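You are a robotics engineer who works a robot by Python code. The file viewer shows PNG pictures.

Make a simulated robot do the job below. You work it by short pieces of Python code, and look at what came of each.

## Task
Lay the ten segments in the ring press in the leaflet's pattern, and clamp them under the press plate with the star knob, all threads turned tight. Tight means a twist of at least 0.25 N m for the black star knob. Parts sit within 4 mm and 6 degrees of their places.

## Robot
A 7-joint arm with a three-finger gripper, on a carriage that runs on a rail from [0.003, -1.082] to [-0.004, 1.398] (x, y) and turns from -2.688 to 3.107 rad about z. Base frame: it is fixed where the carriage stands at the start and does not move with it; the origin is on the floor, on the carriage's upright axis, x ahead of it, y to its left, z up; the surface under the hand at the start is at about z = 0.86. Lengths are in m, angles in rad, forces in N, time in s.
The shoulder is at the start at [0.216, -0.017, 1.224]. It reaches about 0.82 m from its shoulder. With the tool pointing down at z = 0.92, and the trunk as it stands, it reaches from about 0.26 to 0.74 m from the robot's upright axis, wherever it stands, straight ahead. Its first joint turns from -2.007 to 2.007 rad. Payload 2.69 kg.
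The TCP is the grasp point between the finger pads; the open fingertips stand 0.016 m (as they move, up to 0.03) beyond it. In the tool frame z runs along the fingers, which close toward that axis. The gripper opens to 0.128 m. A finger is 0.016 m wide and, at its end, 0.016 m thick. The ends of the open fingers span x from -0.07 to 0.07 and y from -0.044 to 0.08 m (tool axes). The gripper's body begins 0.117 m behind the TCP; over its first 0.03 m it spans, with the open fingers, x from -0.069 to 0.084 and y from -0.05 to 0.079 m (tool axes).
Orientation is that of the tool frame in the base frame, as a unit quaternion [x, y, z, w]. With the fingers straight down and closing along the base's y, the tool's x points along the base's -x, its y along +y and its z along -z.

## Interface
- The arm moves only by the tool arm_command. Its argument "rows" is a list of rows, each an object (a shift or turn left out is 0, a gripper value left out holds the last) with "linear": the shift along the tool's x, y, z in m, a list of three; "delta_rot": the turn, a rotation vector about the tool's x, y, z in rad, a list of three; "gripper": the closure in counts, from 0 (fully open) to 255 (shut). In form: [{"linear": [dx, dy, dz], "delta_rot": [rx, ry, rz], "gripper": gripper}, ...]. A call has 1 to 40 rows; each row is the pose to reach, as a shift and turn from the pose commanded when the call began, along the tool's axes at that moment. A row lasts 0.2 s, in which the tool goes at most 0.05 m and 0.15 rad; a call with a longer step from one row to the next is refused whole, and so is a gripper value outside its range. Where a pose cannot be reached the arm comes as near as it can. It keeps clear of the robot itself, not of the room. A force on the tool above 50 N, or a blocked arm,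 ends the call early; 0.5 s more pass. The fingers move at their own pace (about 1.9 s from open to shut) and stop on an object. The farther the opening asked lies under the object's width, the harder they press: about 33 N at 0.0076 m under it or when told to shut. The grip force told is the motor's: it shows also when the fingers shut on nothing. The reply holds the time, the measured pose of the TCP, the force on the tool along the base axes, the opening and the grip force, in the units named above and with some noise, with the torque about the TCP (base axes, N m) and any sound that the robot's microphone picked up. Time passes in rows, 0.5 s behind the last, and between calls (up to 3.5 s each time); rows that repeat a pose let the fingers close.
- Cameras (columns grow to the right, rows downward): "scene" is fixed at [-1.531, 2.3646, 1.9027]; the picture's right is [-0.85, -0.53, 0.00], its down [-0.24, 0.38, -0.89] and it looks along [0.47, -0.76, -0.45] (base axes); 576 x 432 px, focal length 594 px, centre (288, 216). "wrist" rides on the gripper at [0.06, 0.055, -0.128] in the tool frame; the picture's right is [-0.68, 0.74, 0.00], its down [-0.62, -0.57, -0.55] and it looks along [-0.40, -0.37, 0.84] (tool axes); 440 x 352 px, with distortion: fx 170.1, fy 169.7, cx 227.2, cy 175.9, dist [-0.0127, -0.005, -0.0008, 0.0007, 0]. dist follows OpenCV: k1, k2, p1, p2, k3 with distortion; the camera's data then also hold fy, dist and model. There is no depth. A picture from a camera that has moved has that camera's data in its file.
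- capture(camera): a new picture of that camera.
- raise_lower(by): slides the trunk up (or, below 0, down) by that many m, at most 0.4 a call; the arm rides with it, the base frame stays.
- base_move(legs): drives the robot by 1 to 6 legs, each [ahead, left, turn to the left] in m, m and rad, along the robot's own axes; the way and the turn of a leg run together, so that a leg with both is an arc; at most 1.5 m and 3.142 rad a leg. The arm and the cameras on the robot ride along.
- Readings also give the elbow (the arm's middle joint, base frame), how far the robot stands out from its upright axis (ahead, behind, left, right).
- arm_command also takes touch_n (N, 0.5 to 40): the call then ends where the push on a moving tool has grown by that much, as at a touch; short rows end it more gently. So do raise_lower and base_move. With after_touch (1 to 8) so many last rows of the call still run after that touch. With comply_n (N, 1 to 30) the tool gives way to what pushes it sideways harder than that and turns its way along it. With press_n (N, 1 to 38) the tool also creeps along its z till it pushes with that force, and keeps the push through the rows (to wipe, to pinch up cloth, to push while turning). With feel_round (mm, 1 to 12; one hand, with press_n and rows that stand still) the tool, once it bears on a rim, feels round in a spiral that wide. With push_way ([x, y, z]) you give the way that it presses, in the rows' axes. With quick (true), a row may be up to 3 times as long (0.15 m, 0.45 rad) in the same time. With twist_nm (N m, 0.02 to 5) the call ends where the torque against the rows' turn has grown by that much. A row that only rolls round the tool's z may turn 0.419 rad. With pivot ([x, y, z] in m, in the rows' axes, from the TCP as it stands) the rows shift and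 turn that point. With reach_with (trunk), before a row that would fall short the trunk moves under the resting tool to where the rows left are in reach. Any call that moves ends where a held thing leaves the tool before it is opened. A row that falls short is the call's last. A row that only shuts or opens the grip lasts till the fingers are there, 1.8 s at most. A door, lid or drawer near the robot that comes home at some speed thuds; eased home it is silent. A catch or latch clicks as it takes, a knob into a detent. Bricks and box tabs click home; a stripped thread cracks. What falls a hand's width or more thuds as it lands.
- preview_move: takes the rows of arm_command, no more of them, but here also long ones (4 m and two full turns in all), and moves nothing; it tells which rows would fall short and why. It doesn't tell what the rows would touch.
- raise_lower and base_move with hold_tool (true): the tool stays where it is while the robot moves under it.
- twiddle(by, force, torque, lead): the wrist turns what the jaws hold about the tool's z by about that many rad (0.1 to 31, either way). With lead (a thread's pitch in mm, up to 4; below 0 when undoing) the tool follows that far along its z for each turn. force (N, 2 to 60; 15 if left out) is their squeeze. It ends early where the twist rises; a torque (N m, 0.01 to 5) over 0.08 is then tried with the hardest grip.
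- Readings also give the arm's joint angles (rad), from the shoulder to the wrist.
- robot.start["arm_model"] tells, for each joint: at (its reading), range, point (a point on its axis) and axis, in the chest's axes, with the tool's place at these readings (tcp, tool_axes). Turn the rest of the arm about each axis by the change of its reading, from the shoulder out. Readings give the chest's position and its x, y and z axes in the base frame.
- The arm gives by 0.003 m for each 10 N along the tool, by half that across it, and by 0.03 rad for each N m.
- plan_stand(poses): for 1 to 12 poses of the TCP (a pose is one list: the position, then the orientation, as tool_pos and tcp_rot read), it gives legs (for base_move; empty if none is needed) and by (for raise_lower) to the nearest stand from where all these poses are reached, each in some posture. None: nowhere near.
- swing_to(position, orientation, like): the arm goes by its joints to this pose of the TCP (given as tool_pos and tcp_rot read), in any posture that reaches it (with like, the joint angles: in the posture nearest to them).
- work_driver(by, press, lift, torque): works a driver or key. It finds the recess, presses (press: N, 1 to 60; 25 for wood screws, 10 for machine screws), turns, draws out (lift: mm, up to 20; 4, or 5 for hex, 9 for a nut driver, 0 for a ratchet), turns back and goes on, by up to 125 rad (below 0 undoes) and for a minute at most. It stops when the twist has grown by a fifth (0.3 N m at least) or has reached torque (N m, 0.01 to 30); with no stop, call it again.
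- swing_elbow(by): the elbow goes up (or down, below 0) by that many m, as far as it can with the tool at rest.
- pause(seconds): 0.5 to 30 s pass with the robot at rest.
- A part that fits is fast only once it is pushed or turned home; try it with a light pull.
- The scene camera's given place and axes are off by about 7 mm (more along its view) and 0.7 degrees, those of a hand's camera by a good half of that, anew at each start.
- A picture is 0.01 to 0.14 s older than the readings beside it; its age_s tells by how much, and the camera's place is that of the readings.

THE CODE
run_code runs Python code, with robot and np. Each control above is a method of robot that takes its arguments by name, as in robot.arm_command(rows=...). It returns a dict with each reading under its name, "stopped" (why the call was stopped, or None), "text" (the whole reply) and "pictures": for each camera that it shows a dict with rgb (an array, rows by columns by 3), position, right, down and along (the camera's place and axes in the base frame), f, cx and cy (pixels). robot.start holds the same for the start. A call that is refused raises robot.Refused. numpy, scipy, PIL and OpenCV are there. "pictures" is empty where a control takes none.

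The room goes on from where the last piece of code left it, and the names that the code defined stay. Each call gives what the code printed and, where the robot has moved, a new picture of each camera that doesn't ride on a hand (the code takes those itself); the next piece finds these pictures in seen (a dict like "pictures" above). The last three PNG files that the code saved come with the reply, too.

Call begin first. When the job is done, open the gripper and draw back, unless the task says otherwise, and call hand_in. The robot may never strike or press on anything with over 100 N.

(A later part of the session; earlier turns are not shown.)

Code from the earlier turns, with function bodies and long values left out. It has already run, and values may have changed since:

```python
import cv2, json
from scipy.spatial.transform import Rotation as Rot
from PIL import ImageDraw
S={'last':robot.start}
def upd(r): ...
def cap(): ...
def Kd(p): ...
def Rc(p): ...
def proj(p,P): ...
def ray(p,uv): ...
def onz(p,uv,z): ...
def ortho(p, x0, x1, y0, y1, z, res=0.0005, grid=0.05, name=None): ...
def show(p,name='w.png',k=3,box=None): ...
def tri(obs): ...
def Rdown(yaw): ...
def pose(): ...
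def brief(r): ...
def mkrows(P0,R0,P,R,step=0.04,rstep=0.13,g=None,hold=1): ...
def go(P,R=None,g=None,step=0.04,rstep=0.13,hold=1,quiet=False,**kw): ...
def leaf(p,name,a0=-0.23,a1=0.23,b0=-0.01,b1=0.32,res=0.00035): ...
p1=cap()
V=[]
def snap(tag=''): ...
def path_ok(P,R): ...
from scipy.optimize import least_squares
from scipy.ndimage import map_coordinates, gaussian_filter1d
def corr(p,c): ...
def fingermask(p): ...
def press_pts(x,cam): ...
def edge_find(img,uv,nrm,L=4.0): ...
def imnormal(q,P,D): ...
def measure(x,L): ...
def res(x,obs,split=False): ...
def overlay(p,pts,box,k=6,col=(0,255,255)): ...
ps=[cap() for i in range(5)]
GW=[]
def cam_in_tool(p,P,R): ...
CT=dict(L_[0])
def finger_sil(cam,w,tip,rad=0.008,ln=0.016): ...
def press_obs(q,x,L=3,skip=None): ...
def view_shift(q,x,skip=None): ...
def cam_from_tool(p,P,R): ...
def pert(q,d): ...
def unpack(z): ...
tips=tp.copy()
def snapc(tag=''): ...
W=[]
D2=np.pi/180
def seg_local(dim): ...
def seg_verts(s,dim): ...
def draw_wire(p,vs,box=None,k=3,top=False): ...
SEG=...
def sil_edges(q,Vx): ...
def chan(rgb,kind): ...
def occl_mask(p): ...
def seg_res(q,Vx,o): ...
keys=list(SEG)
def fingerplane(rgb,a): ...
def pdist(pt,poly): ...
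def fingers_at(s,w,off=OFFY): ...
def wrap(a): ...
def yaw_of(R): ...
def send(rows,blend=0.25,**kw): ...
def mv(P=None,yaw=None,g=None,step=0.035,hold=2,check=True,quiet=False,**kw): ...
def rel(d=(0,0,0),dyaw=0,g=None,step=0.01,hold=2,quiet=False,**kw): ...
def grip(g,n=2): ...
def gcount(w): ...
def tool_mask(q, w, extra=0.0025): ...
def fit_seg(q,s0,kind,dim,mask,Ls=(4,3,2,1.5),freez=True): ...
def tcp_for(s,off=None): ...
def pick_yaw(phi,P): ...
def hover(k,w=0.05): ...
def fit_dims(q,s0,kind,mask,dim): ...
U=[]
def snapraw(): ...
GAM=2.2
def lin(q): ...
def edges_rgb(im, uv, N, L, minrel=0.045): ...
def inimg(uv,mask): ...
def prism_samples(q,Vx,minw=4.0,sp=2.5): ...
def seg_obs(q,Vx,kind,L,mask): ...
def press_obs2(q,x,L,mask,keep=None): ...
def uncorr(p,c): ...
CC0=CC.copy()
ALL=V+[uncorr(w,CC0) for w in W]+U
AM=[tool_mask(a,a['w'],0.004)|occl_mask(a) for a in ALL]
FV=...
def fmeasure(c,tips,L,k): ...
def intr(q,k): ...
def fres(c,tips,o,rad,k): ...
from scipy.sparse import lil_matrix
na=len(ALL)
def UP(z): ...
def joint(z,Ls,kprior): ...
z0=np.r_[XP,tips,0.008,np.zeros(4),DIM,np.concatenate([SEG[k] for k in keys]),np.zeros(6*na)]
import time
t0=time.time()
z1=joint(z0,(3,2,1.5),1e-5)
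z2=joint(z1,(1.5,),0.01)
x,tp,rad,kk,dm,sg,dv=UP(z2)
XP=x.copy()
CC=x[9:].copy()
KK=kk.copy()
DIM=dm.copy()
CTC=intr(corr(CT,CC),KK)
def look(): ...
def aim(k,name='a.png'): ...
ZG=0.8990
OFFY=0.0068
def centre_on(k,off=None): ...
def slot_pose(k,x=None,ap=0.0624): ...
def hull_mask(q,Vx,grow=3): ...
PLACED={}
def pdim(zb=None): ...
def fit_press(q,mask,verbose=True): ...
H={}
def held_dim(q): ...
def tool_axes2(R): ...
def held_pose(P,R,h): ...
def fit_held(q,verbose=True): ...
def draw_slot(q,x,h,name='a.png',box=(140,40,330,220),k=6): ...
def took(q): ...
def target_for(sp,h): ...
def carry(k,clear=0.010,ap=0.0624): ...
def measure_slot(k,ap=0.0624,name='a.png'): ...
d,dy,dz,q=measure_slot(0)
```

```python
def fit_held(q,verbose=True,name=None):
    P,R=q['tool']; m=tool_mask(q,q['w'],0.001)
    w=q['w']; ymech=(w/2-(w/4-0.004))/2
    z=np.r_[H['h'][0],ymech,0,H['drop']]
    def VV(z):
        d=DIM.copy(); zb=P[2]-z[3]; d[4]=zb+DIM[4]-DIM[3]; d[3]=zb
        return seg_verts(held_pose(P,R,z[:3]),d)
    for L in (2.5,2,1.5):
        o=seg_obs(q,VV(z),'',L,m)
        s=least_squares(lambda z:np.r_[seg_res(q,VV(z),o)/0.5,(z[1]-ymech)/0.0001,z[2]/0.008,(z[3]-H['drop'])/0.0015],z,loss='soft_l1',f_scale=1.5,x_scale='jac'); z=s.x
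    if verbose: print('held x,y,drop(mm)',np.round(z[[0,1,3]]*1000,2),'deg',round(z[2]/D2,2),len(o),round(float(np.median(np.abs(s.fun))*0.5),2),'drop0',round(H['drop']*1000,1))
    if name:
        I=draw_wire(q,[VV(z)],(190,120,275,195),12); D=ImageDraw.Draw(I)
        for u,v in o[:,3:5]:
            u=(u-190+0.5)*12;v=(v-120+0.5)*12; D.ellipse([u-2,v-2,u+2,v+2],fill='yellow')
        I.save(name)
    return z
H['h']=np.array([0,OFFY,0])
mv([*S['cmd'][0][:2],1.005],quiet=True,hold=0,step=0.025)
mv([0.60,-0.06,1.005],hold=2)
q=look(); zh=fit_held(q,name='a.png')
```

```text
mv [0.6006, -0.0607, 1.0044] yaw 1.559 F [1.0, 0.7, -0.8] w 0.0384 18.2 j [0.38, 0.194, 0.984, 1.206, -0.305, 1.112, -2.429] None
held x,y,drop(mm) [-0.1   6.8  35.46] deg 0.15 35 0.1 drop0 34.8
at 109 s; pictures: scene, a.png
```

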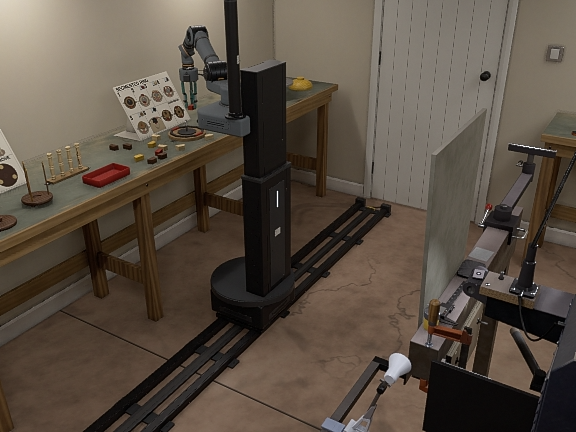

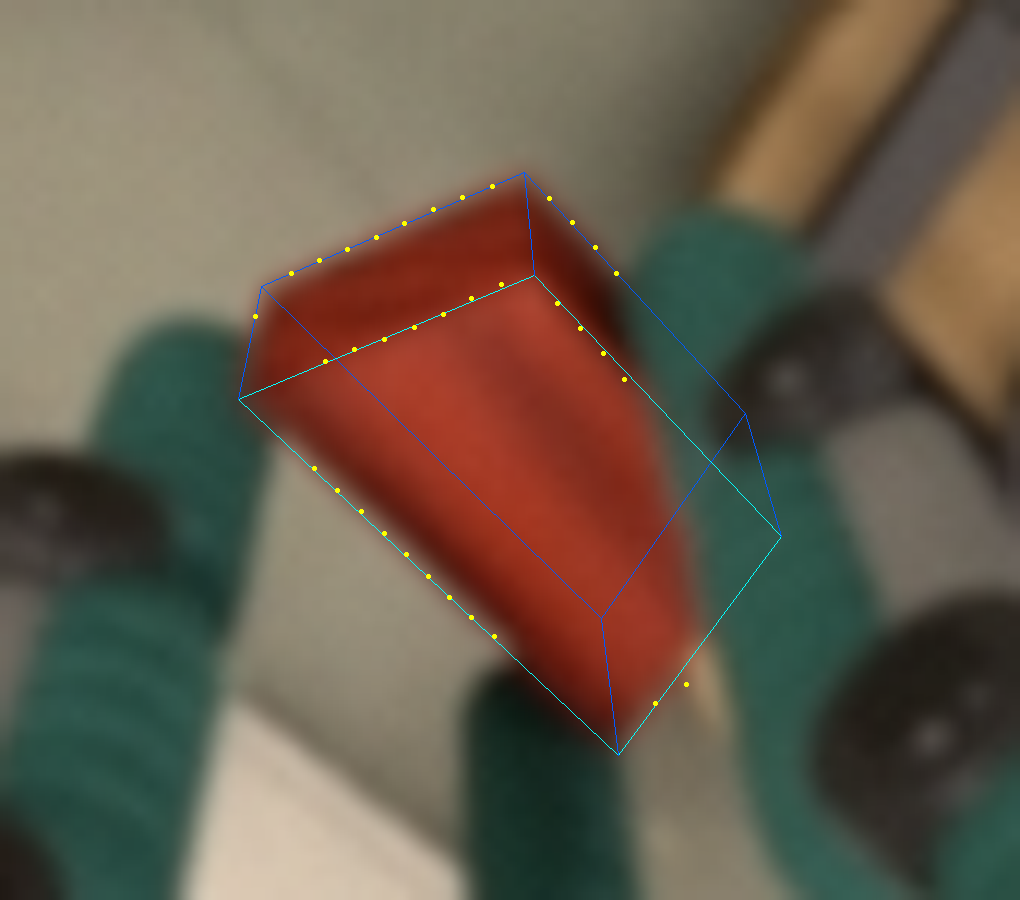

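```python
H['h']=zh[:3].copy(); H['drop']=zh[3]
AP=0.0625
def measure_slot(k,ap=AP,name='a.png'):
    q=look(); h=H['h']
    m=tool_mask(q,q['w'],0.003)|hull_mask(q,seg_verts(held_pose(*q['tool'],h),held_dim(q)),4)
    x=fit_press(q,m); draw_slot(q,x,h,name)
    xy,phi=target_for(slot_pose(k,x,ap),h); d=xy-S['cmd'][0][:2]; dy=wrap(phi-np.pi/2-S['yaw']); dz=x[3]+H['drop']-S['cmd'][0][2]
    ex,ey=tool_axes2(S['cmd'][1])
    print('to go: tang %.2f rad(in) %.2f mm, yaw %.2f deg, dz %.1f'%(d@ex*1000,d@ey*1000,dy/D2,dz*1000))
    PV.append((q,m,x))
    return d,dy,dz,q
PV=[]
carry(0,ap=AP)
for i in range(3):
    d,dy,dz,q=measure_slot(0)
    if np.linalg.norm(d)<0.00025 and abs(dy)<0.006: break
    rel([*d,0],dy,quiet=True,hold=3)
```

```text
mv [0.6092, 0.0633, 0.9295] yaw 1.569 F [-0.6, -0.3, -0.2] w 0.0384 18.5 j [0.194, 0.199, 1.03, 1.501, -0.178, 0.714, -2.147] None
press d(mm,mrad) [ 1.31 -1.65 -0.9  -0.48] 76 0.2
to go: tang 2.23 rad(in) -1.23 mm, yaw 0.13 deg, dz -11.1
press d(mm,mrad) [ 0.74 -0.78 -0.89 -3.03] 76 0.2
to go: tang -0.69 rad(in) 0.57 mm, yaw -0.15 deg, dz -11.1
press d(mm,mrad) [ 0.72 -0.74 -0.79 -6.07] 75 0.19
to go: tang 0.17 rad(in) 0.03 mm, yaw -0.17 deg, dz -11.0
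at 117 s; pictures: scene, a.png
```

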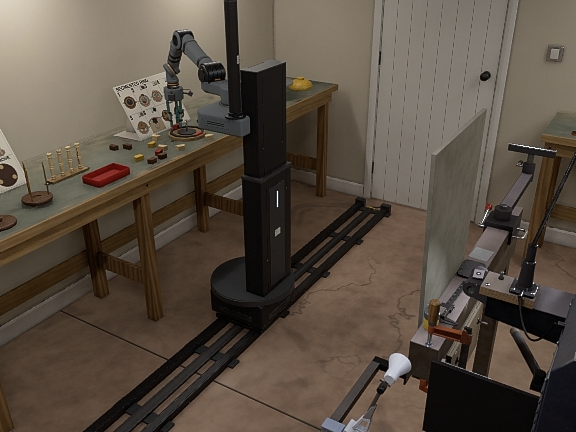

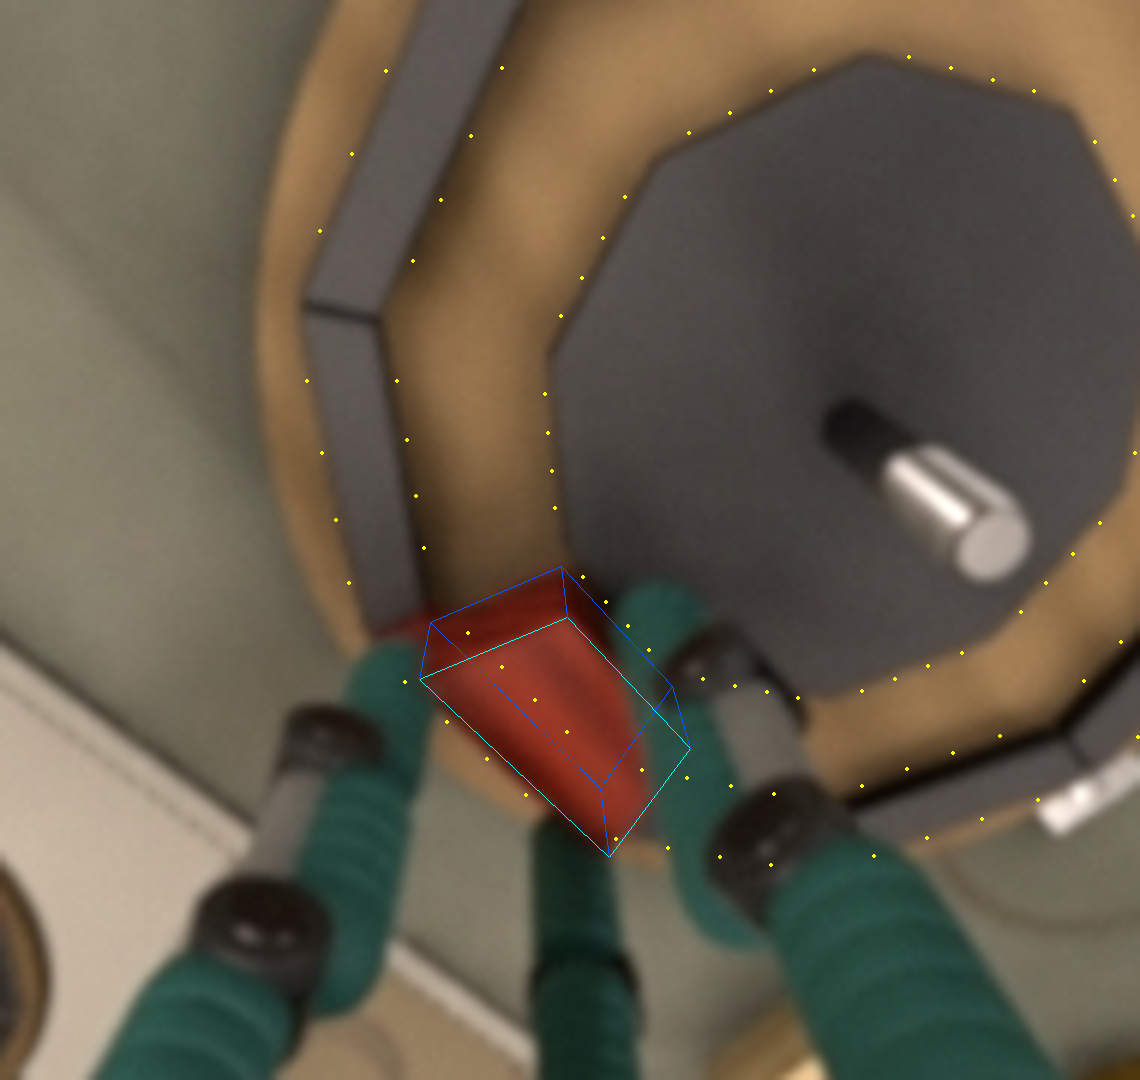

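```python
z_before=S['cmd'][0][2]
r=rel([0,0,dz-0.003],step=0.0008,touch_n=3)
print('went',(S['cmd'][0][2]-z_before)*1000)
r=upd(robot.pause(seconds=0.6)); print(r['tool_pos'],r['mean force'],r['torque'])
d,dy,dz,q=measure_slot(0)
```

```text
resync stopped in row 18: the force on the tool changed by as much as was asked; the commanded pose now lies on the row's line, as far along as the tool got 0.0024 0.005
rel [0.6097, 0.0591, 0.9169] F [0.5, 0.4, -0.1] T [0.0, 0.01, -0.02] w 0.0384 18.4 stopped in row 18: the force on the tool changed by as much as was asked; the commanded pose now lies on the row's line, as far along as the tool got
went -11.87039311763327
[0.6097, 0.0591, 0.9169] [0.31, -0.08, 0.23] [0.01, 0.0, -0.02]
press d(mm,mrad) [ 0.87 -1.84 -1.48  0.16] 78 0.18
to go: tang -0.17 rad(in) -0.05 mm, yaw -0.13 deg, dz 0.1
at 121 s; pictures: scene, a.png
```

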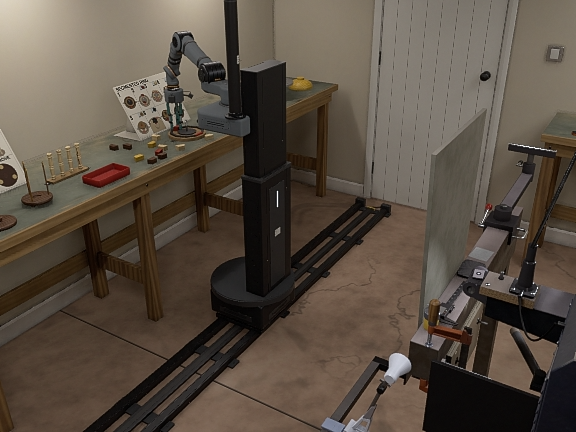

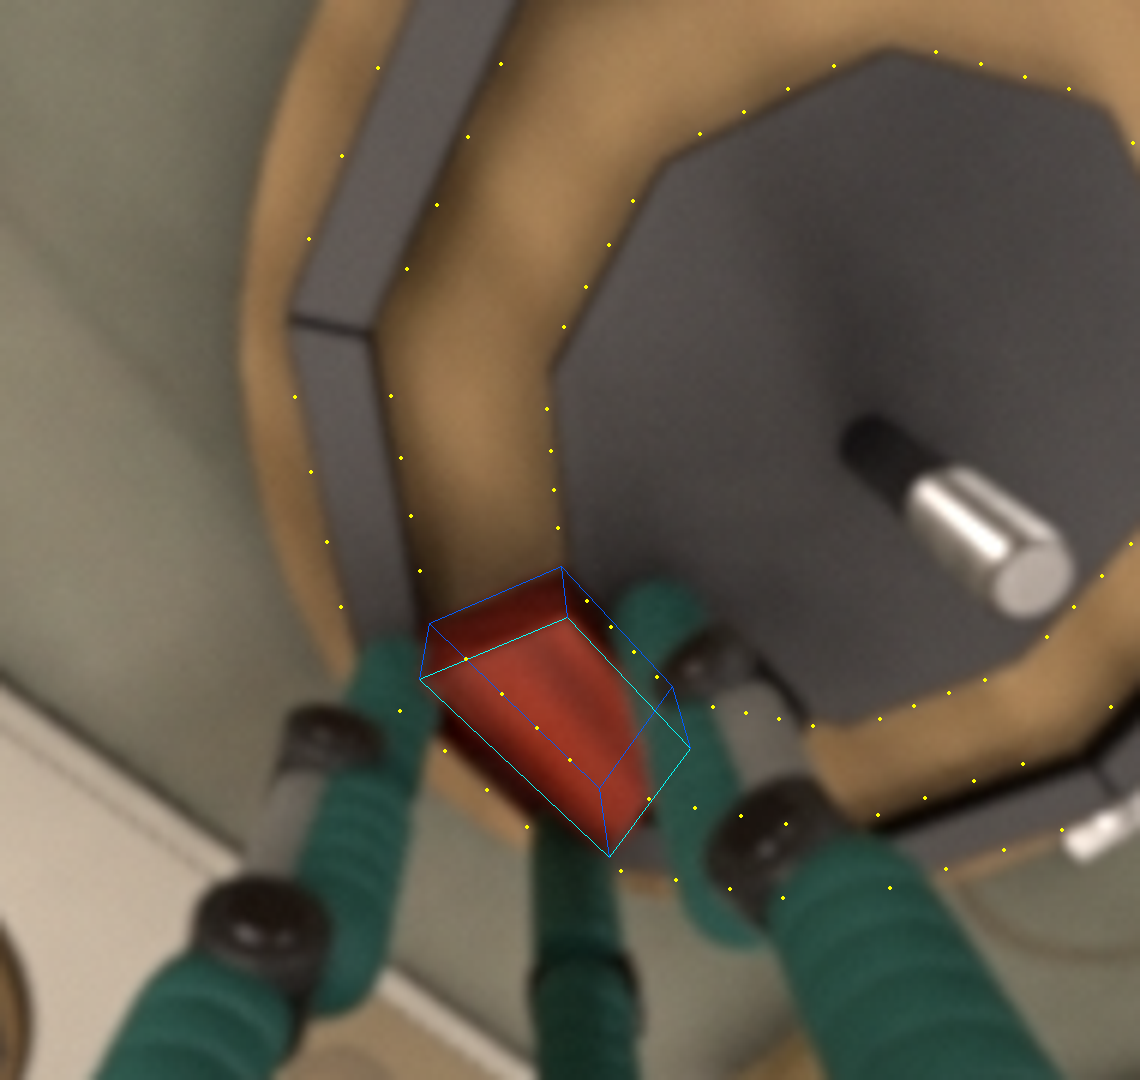

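```python
def release(k,w=0.048):
    grip(gcount(w),3)
    r=rel([0,0,0.035],step=0.006,quiet=True,hold=3)
    PLACED[k]=slot_pose(k,ap=AP)
    return check_placed([k],'b.png')
def check_placed(ks,name='b.png',box=(140,40,330,220),kk=6):
    q=look(); m=tool_mask(q,q['w'],0.002); x=fit_press(q,tool_mask(q,q['w'],0.003)); vs=[]
    for k in ks:
        sp=slot_pose(k,x,AP); mm=m.copy()
        z,n,e=fit_seg(q,sp,'',pdim(x[3]),mm,Ls=(2.5,2,1.5),freez=False)
        ey=np.array([np.cos(sp[2]),np.sin(sp[2])]); ex=np.array([-ey[1],ey[0]]); d=z[:2]-sp[:2]
        print('slot',k,'tang %.2f in %.2f deg %.2f'%(d@ex*1000,d@ey*1000,(z[2]-sp[2])/D2),n,round(e,2)); vs.append(seg_verts(z[:3],pdim(x[3])))
    draw_wire(q,vs,box,kk,top=True).save(name); return q
q=release(0)
```

```text
press d(mm,mrad) [ 0.42 -1.81 -1.27 -1.18] 80 0.22
slot 0 tang 0.04 in -0.11 deg -0.39 21 0.16
at 124 s; pictures: scene, b.png
```

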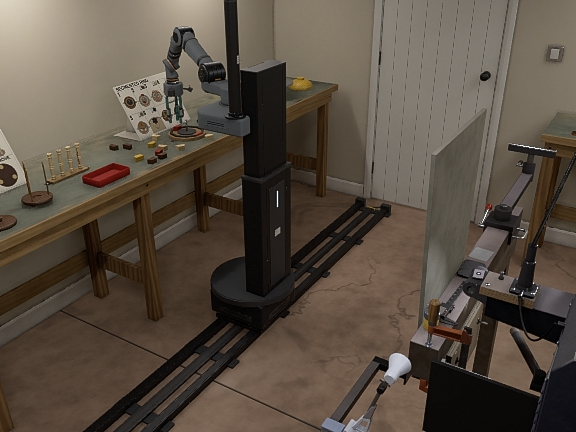

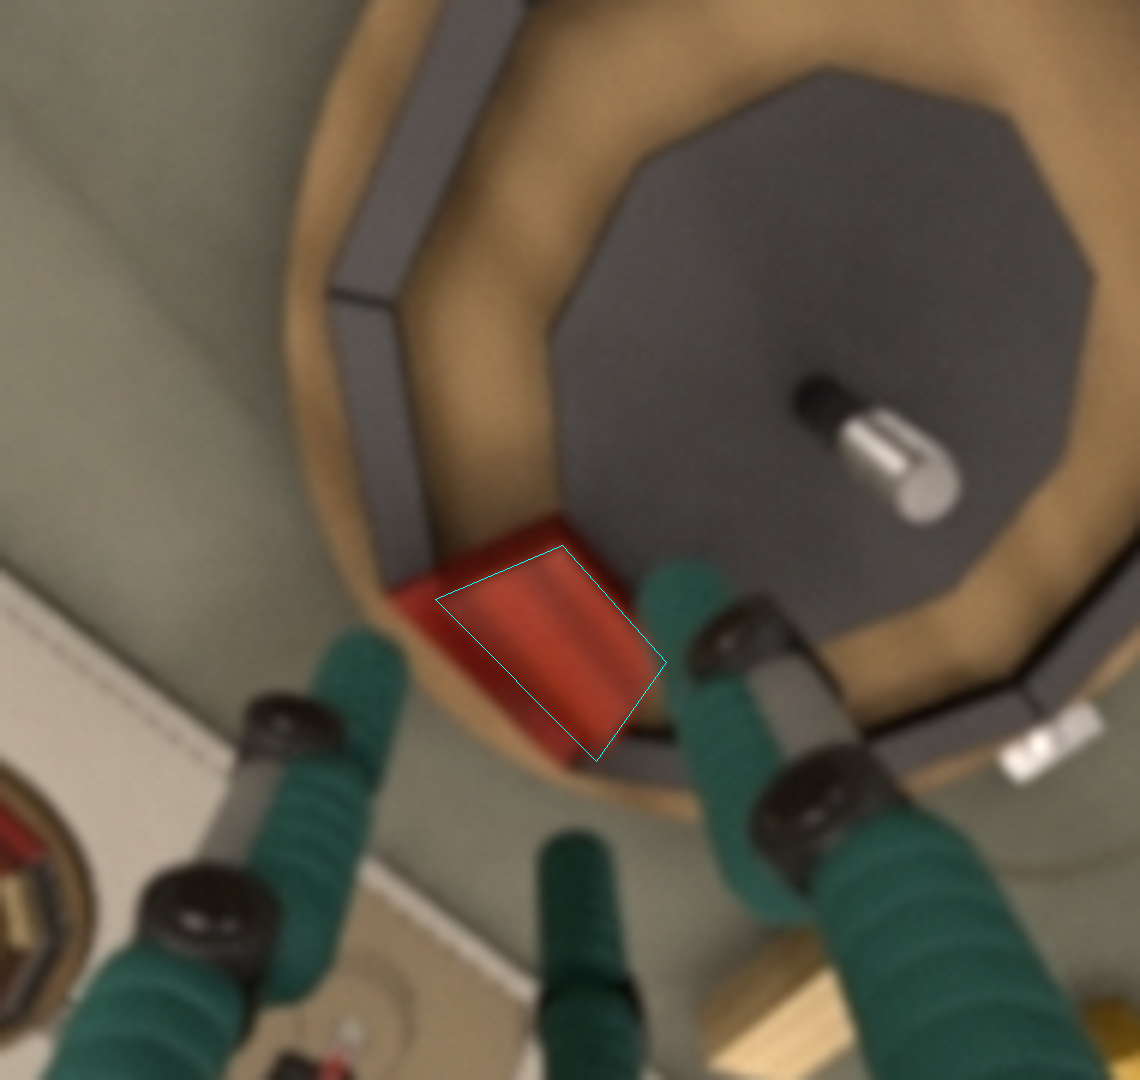

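```python
GONE={'R1'}
def clearance(k,w,ox,oy):
    s=SEG[k]; ey=np.array([np.cos(s[2]),np.sin(s[2])]); ex=np.array([-ey[1],ey[0]])
    fs=[f+ox*ex+oy*ey for f in fingers_at(s,w,OFFY)]
    dm=DIM.copy(); dm[2]=0.025
    return min(pdist(f,seg_verts(SEG[j],dm)[:4,:2])-0.008 for f in fs for j in keys if j not in GONE)
def best_off(k,ws=(0.042,0.044,0.046,0.048,0.05)):
    return sorted([(round(clearance(k,w,ox,oy)*1000,2),w,round(ox,4),round(oy,4)) for w in ws for ox in np.arange(-0.003,0.0031,0.001) for oy in np.arange(-0.001,0.0021,0.0005)])[::-1]
q=hover('R2',0.045)
m=tool_mask(q,q['w'],0.002); z,n,e=fit_seg(q,SEG['D1'],'D',DIM,m,Ls=(3,2,1.5),freez=False); print(z,n,e,SEG['D1'])
draw_wire(q,[seg_verts(SEG['R2'],DIM),seg_verts(z[:3],DIM)],(140,80,320,240),6).save('a.png')
SEG['D1']=z[:3]
print(best_off('R2')[:8])
```

```text
mv [0.4601, 0.3584, 0.9317] yaw -1.230 F [0.4, 0.3, 0.3] w 0.0447 0.1 j [-0.883, 0.939, 0.831, 2.176, -0.028, 0.154, 1.131] None
R2 fit [0.4676 0.3589] 19.3 32 0.07 shift [-0.4 -1.7] -0.2
[ 4.26885477e-01  4.50451657e-01  3.00097578e+00 -5.73133967e-08] 42 0.4969214556825302 [0.41781547 0.38381408 3.00623541]
[(np.float64(4.7), 0.05, np.float64(0.0), np.float64(-0.001)), (np.float64(4.37), 0.05, np.float64(0.001), np.float64(-0.001)), (np.float64(4.37), 0.05, np.float64(-0.001), np.float64(-0.001)), (np.float64(4.24), 0.05, np.float64(0.0), np.float64(-0.0005)), (np.float64(4.1), 0.05, np.float64(0.002), np.float64(-0.001)), (np.float64(4.1), 0.05, np.float64(-0.002), np.float64(-0.001)), (np.float64(3.92), 0.05, np.float64(0.003), np.float64(-0.001)), (np.float64(3.92), 0.05, np.float64(-0.003), np.float64(-0.001))]
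at 131 s; pictures: scene, a.png
```

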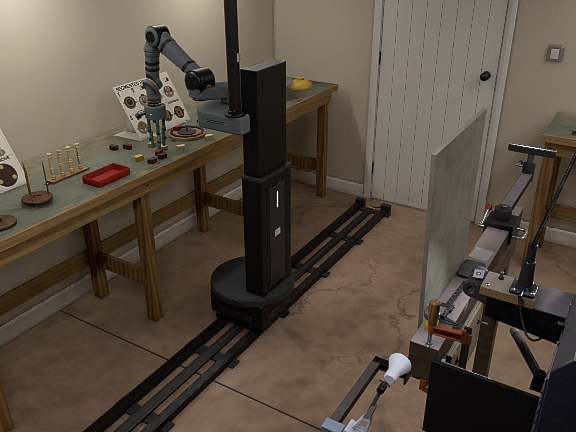

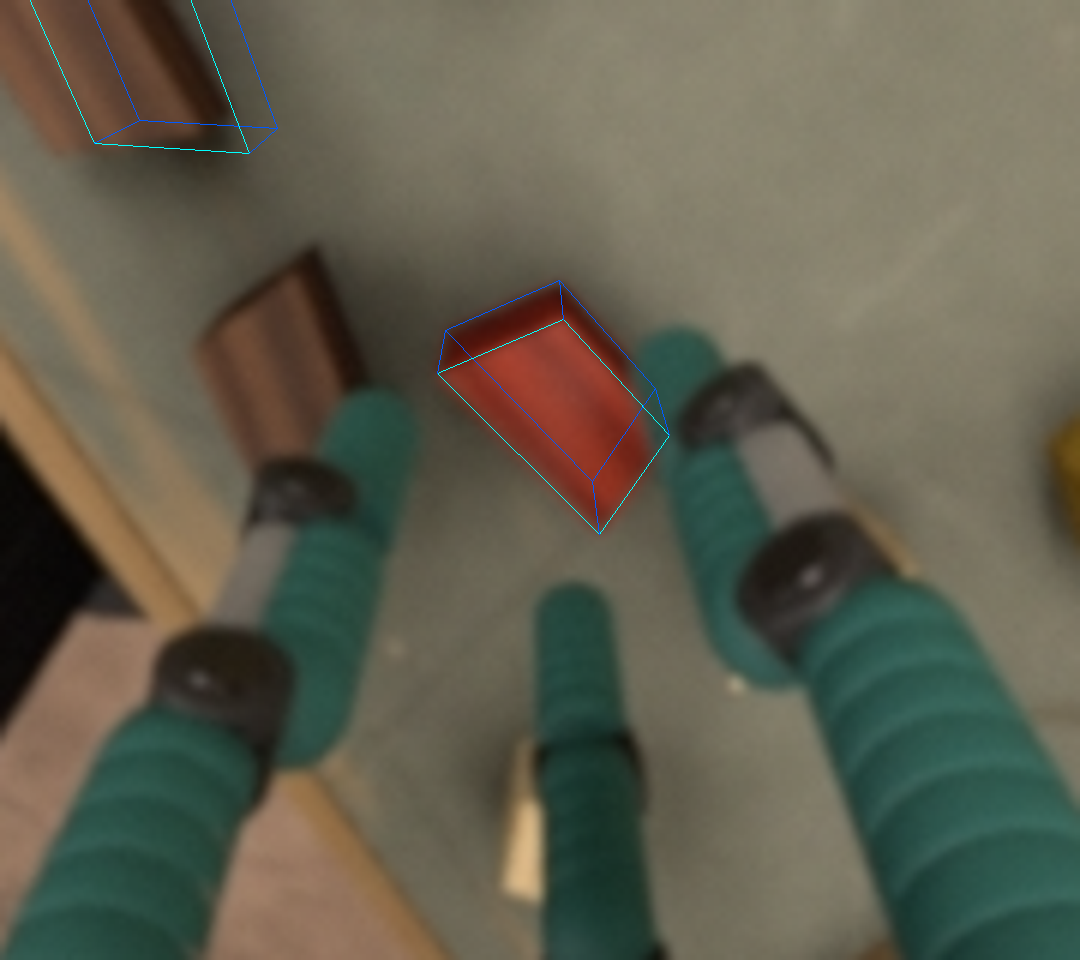

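```python
def fit_seg(q,s0,kind,dim,mask,Ls=(3,2,1.5),freez=False):
    z=np.array(s0,float)
    for L in Ls:
        o=seg_obs(q,seg_verts(z,dim),kind,L,mask)
        s=least_squares(lambda z:np.r_[seg_res(q,seg_verts(z,dim),o)/0.5,(z-s0)/[0.003,0.003,0.05]],z,loss='soft_l1',f_scale=1.0,x_scale=[0.001,0.001,0.02]); z=s.x
    return np.r_[z,0],len(o),float(np.median(np.abs(s.fun))*0.5)
SEG['D1']=np.array([0.41781547,0.38381408,3.00623541])+[-0.0004,-0.0017,0]
z,n,e=fit_seg(q,SEG['D1'],'D',DIM,m); print(z,n,e,SEG['D1'])
draw_wire(q,[seg_verts(SEG['R2'],DIM),seg_verts(z[:3],DIM)],(140,80,320,240),6).save('a.png')
SEG['D1']=z[:3]
print(best_off('R2')[:8])
```

```text
[0.41772952 0.38207539 3.01568159 0.        ] 22 0.08967215600397002 [0.41741547 0.38211408 3.00623541]
[(np.float64(1.69), 0.044, np.float64(-0.003), np.float64(-0.0005)), (np.float64(1.34), 0.048, np.float64(-0.003), np.float64(0.001)), (np.float64(1.3), 0.046, np.float64(-0.002), np.float64(0.0005)), (np.float64(1.3), 0.046, np.float64(-0.003), np.float64(0.0005)), (np.float64(1.3), 0.046, np.float64(-0.003), np.float64(0.0)), (np.float64(1.3), 0.044, np.float64(-0.002), np.float64(0.0)), (np.float64(1.3), 0.044, np.float64(-0.003), np.float64(0.0)), (np.float64(1.24), 0.044, np.float64(-0.001), np.float64(0.0))]
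at 131 s; pictures: a.png
```

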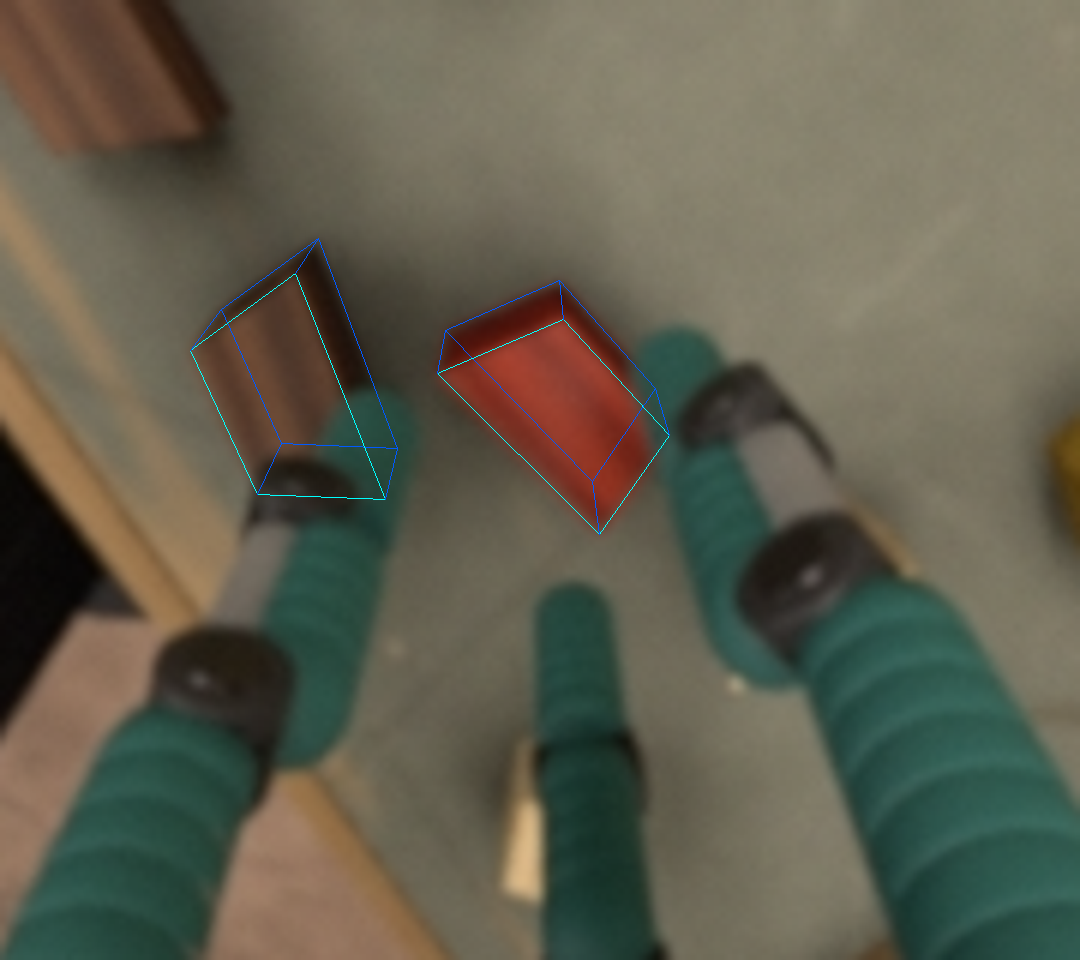

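```python
def centre_on(k,ox=0,oy=0):
    s=SEG[k]; ey=np.array([np.cos(s[2]),np.sin(s[2])]); ex=np.array([-ey[1],ey[0]])
    d=tcp_for(s)+ox*ex+oy*ey-S['cmd'][0][:2]; dy=wrap(s[2]-np.pi/2-S['yaw'])
    assert np.linalg.norm(d)<0.006 and abs(dy)<0.12
    if np.linalg.norm(d)<0.0003 and abs(dy)<0.01: return
    return rel([*d,0],dy,quiet=True,hold=2)
def take(k,ox=0,oy=0):
    centre_on(k,ox,oy); rel([0,0,0.918-S['cmd'][0][2]],quiet=True,hold=3)
    aim(k); centre_on(k,ox,oy)
    r=rel([0,0,ZG-S['cmd'][0][2]],step=0.002,touch_n=3)
    if r['stopped']: raise Exception('touched on the way down')
    aim(k); centre_on(k,ox,oy)
    grip(175,2); r=grip(190,3); print('grip',r['grip_width'],r['finger_force'],r['wrist_force'])
    assert 0.036<r['grip_width']<0.041 and r['finger_force']>10
    H['drop']=S['cmd'][0][2]-DIM[3]; H['h']=np.array([-ox,OFFY,0]); GONE.add(k)
    r=rel([0,0,0.02],step=0.005,quiet=True,hold=0)
    mv([*S['cmd'][0][:2],1.005],quiet=True,hold=2,step=0.02)
    q=look(); zh=fit_held(q,name='b.png'); H['h']=zh[:3].copy(); H['drop']=zh[3]
    return q
q=take('R2',-0.001,0.0003)
```

```text
R2 fit [0.468  0.3591] 19.2 44 0.07 shift [0.4 0.2] -0.2
rel [0.4632, 0.356, 0.899] F [-0.18, 0.16, 0.03] T [-0.03, 0.0, 0.02] w 0.0447 0.0 None
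R2 fit [0.4676 0.3588] 18.9 42 0.1 shift [-0.4 -0.3] -0.3
grip 0.0386 19.1 [0.4, 0.0, 0.7]
held x,y,drop(mm) [ 0.94  6.81 34.61] deg 0.0 34 0.13 drop0 34.8
at 142 s; pictures: scene, a.png, b.png
```

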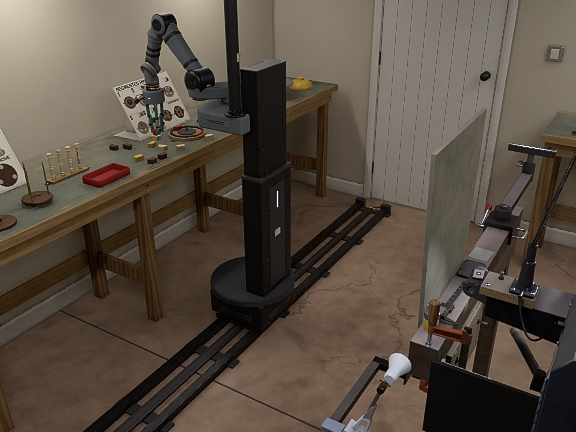

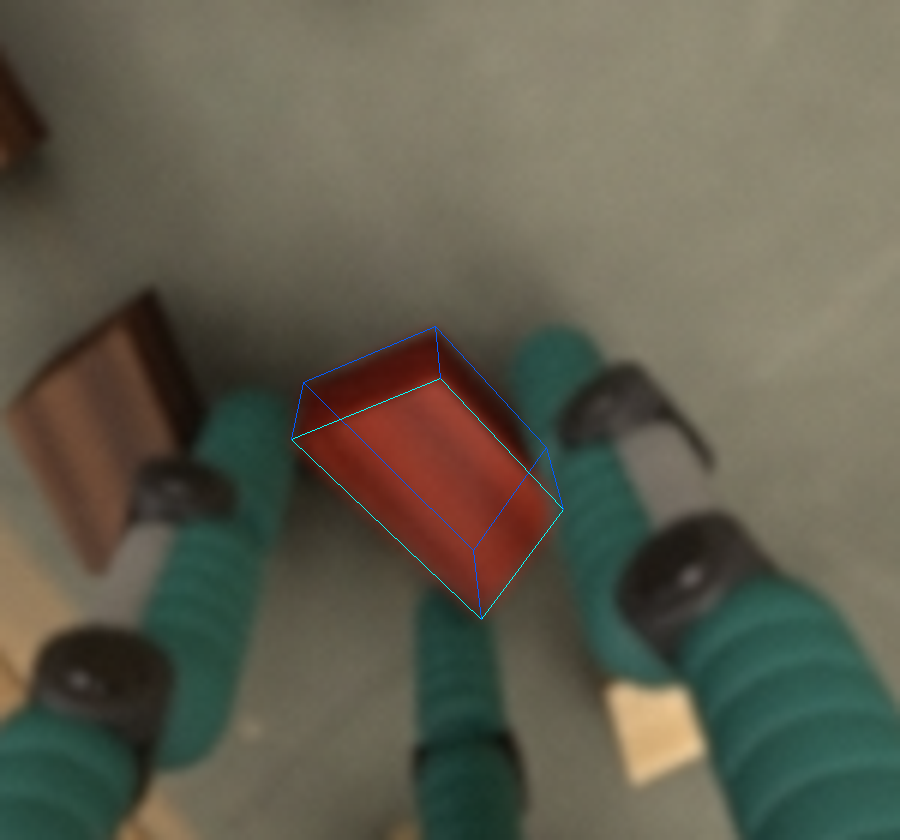

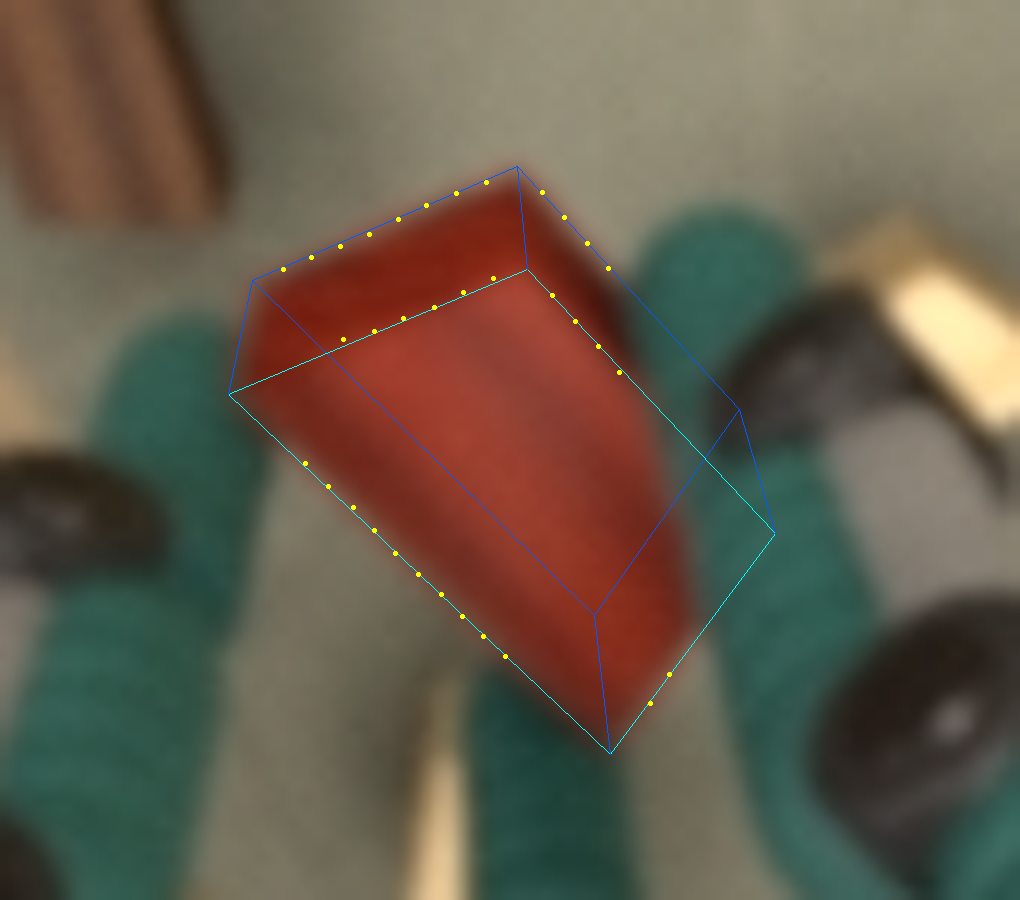

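```python
def align(k,ap=AP,n=4):
    for i in range(n):
        d,dy,dz,q=measure_slot(k,ap)
        if np.linalg.norm(d)<0.00028 and abs(dy)<0.007: break
        assert np.linalg.norm(d)<0.008
        f=0.8 if i==0 else 0.7
        rel([*(d*f),0],dy*f,quiet=True,hold=3)
    else: d,dy,dz,q=measure_slot(k,ap)
    return d,dy,dz
def seat(k,dz,step=0.0008):
    r=rel([0,0,dz-0.003],step=step,touch_n=3,quiet=True); print('seat F',r['wrist_force'],'w',r['grip_width'],'touch' if r['stopped'] else 'no touch')
    d,dy,dz,q=measure_slot(k)
    return abs(dz)<0.0015
carry(5,ap=AP)
d,dy,dz=align(5)
ok=seat(5,dz)
if ok: q=release(5)
```

```text
mv [0.4701, 0.0611, 0.9283] yaw -1.568 F [0.6, -0.1, 0.8] w 0.0386 18.0 j [-0.265, 1.004, 0.897, 1.948, -0.084, 0.34, 0.744] None
press d(mm,mrad) [ 0.2  -1.68 -1.41 -0.77] 72 0.19
to go: tang -1.94 rad(in) 0.24 mm, yaw -0.04 deg, dz -11.6
press d(mm,mrad) [ 0.74 -1.91 -1.39 -2.37] 75 0.17
to go: tang -0.51 rad(in) 0.59 mm, yaw -0.10 deg, dz -11.5
press d(mm,mrad) [ 0.71 -1.51 -1.34 -4.4 ] 75 0.18
to go: tang 0.39 rad(in) 0.15 mm, yaw -0.15 deg, dz -11.5
press d(mm,mrad) [ 0.73 -0.78 -1.28  1.23] 75 0.16
to go: tang 0.46 rad(in) 0.07 mm, yaw 0.28 deg, dz -11.4
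press d(mm,mrad) [ 0.74 -0.18 -1.27  4.05] 74 0.19
to go: tang 0.55 rad(in) 0.03 mm, yaw 0.25 deg, dz -11.4
  resync stopped in row 18: the force on the tool changed by as much as was asked; the commanded pose now lies on the row's line, as far along as the tool got 0.0032 0.003
seat F [0.7, 0.0, 0.0] w 0.0386 touch
press d(mm,mrad) [ 0.17 -3.04 -1.54  0.44] 71 0.19
to go: tang -0.61 rad(in) -0.06 mm, yaw 0.04 deg, dz -0.1
press d(mm,mrad) [-0.17 -2.97 -1.16 -1.48] 77 0.15
slot 5 tang -0.18 in 1.22 deg -3.67 35 0.33
at 159 s; pictures: scene, a.png, b.png
```

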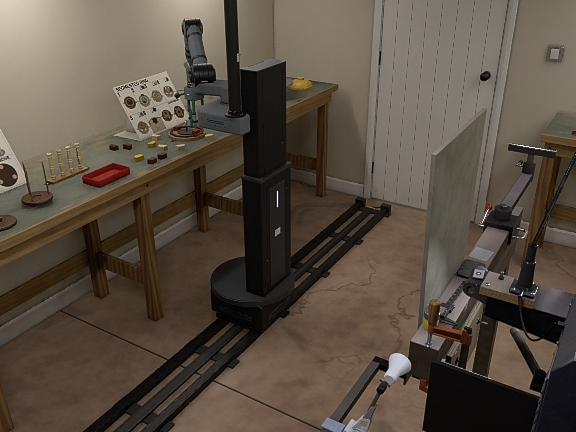

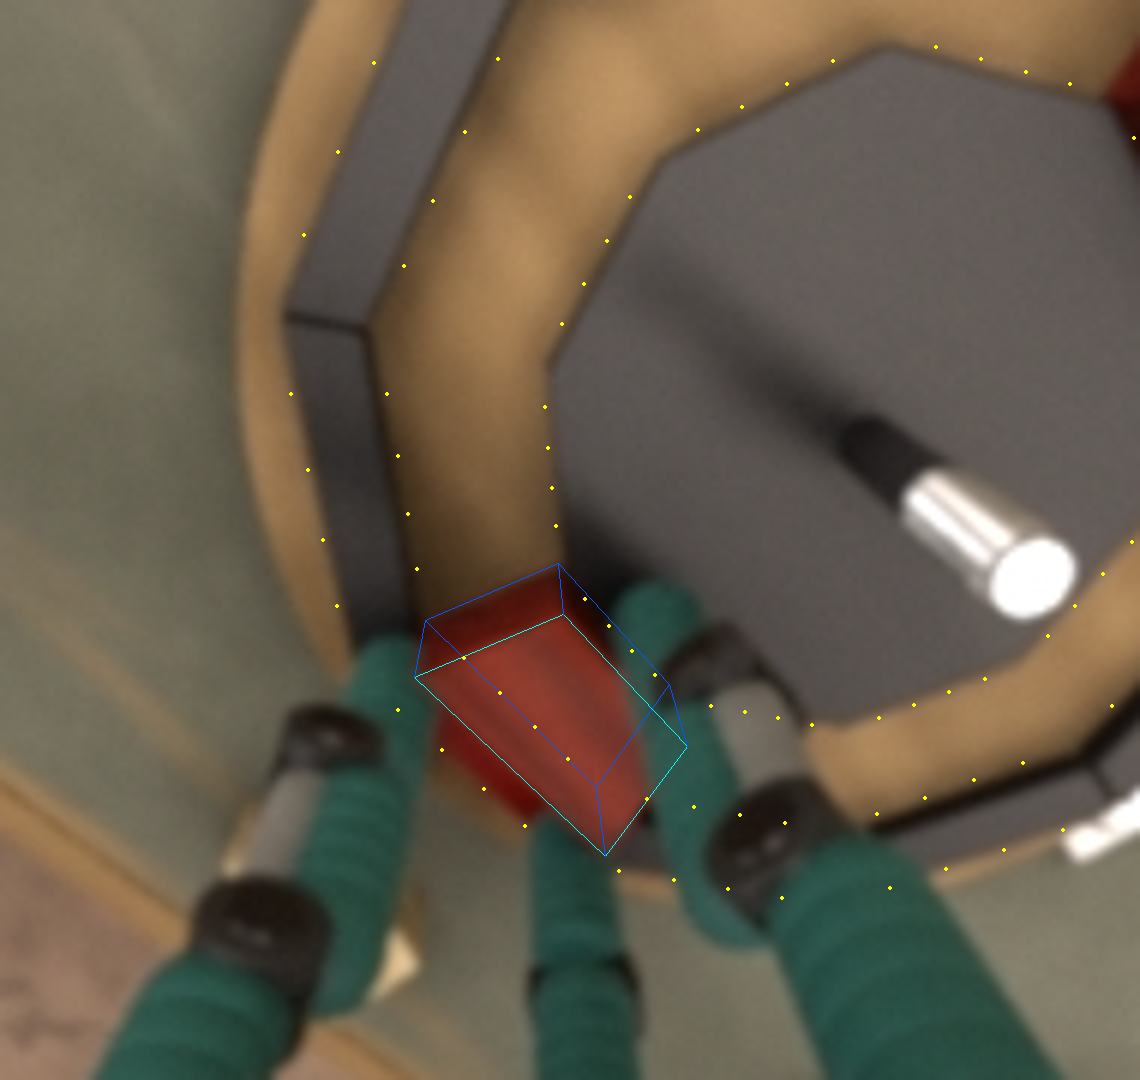

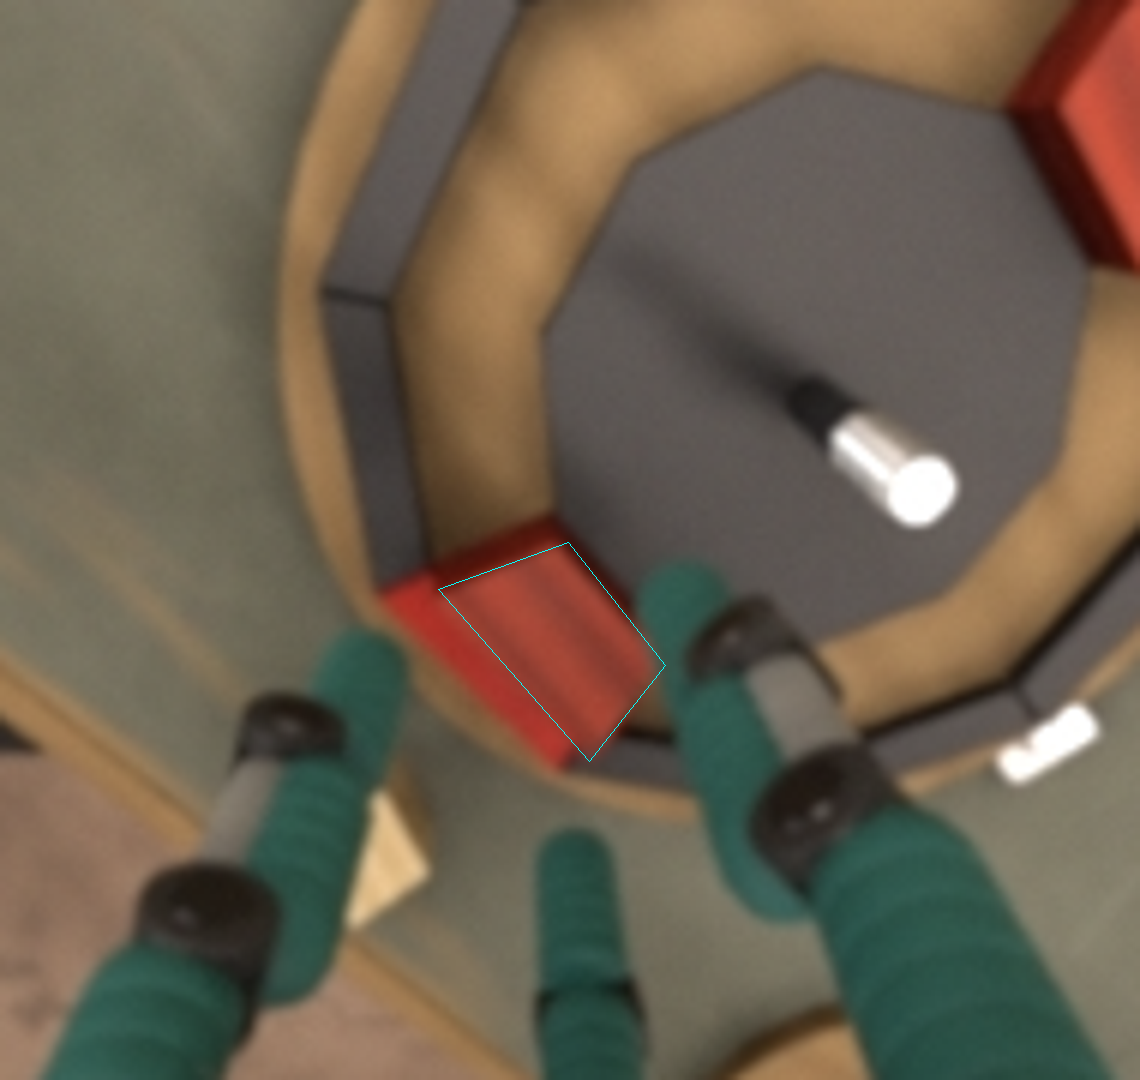

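```python
def align(k,ap=AP,n=3,tol=0.0004):
    for i in range(n):
        d,dy,dz,q=measure_slot(k,ap)
        if np.linalg.norm(d)<tol and abs(dy)<0.008: break
        assert np.linalg.norm(d)<0.009
        f=0.9 if i==0 else 0.7
        rel([*(d*f),0],dy*f,quiet=True,hold=5,step=0.001)
    else: d,dy,dz,q=measure_slot(k,ap)
    return d,dy,dz
def bring(k):
    carry(k,clear=0.031,ap=AP+0.003)
    d,dy,dz=align(k,AP+0.003,2,0.0007)
    r=rel([0,0,dz+0.0095],step=0.002,touch_n=2.5,hold=4)
    if r['stopped']: raise Exception('touched on the way down')
    return align(k)
q=hover('P1'); q=take('P1')
d,dy,dz=bring(9)
```

```text
mv [0.4996, 0.2957, 0.9326] yaw 0.223 F [0.0, -0.4, 0.7] w 0.0496 0.2 j [-0.48, 0.585, 0.826, 2.173, -0.037, 0.166, -0.37] None
P1 fit [0.4982 0.2989] 103.0 33 0.12 shift [-0.5 -1.5] 0.2
P1 fit [0.498  0.2988] 103.1 48 0.16 shift [-0.2 -0.1] 0.2
rel [0.4998, 0.2936, 0.9004] F [-0.1, -0.17, -0.14] T [0.0, -0.04, 0.01] w 0.0496 0.1 None
P1 fit [0.4982 0.2991] 103.0 48 0.21 shift [0.3 0.2] -0.1
grip 0.0385 18.4 [0.1, 0.2, -0.1]
held x,y,drop(mm) [-0.14  6.8  35.84] deg 0.19 34 0.18 drop0 34.8
mv [0.5974, 0.0189, 0.95] yaw 0.938 F [-0.8, 0.1, -0.2] w 0.0385 18.2 j [0.216, 0.267, 1.011, 1.468, -0.201, 0.771, -1.616] None
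press d(mm,mrad) [ 0.89 -1.76 -0.86  0.41] 73 0.14
to go: tang 0.83 rad(in) -1.95 mm, yaw 0.24 deg, dz -31.9
press d(mm,mrad) [ 1.   -1.26 -0.99 -3.33] 73 0.17
to go: tang -0.11 rad(in) 0.01 mm, yaw -0.19 deg, dz -32.0
rel [0.5988, 0.0162, 0.9274] F [0.13, 0.16, -0.2] T [0.0, 0.0, -0.01] w 0.0385 18.6 None
press d(mm,mrad) [ 0.54 -1.16 -1.23 -0.95] 72 0.19
to go: tang -0.10 rad(in) 3.44 mm, yaw -0.05 deg, dz -9.7
press d(mm,mrad) [ 0.19 -0.99 -0.47 -1.83] 71 0.17
to go: tang 0.12 rad(in) 0.73 mm, yaw -0.06 deg, dz -9.0
press d(mm,mrad) [ 0.27 -1.57 -0.37 -2.89] 68 0.18
to go: tang 0.54 rad(in) -0.19 mm, yaw -0.08 deg, dz -8.9
press d(mm,mrad) [ 1.09 -1.34 -0.35 -1.45] 71 0.17
to go: tang -0.61 rad(in) -0.58 mm, yaw 0.06 deg, dz -8.9
at 190 s; pictures: scene, b.png, a.png
```

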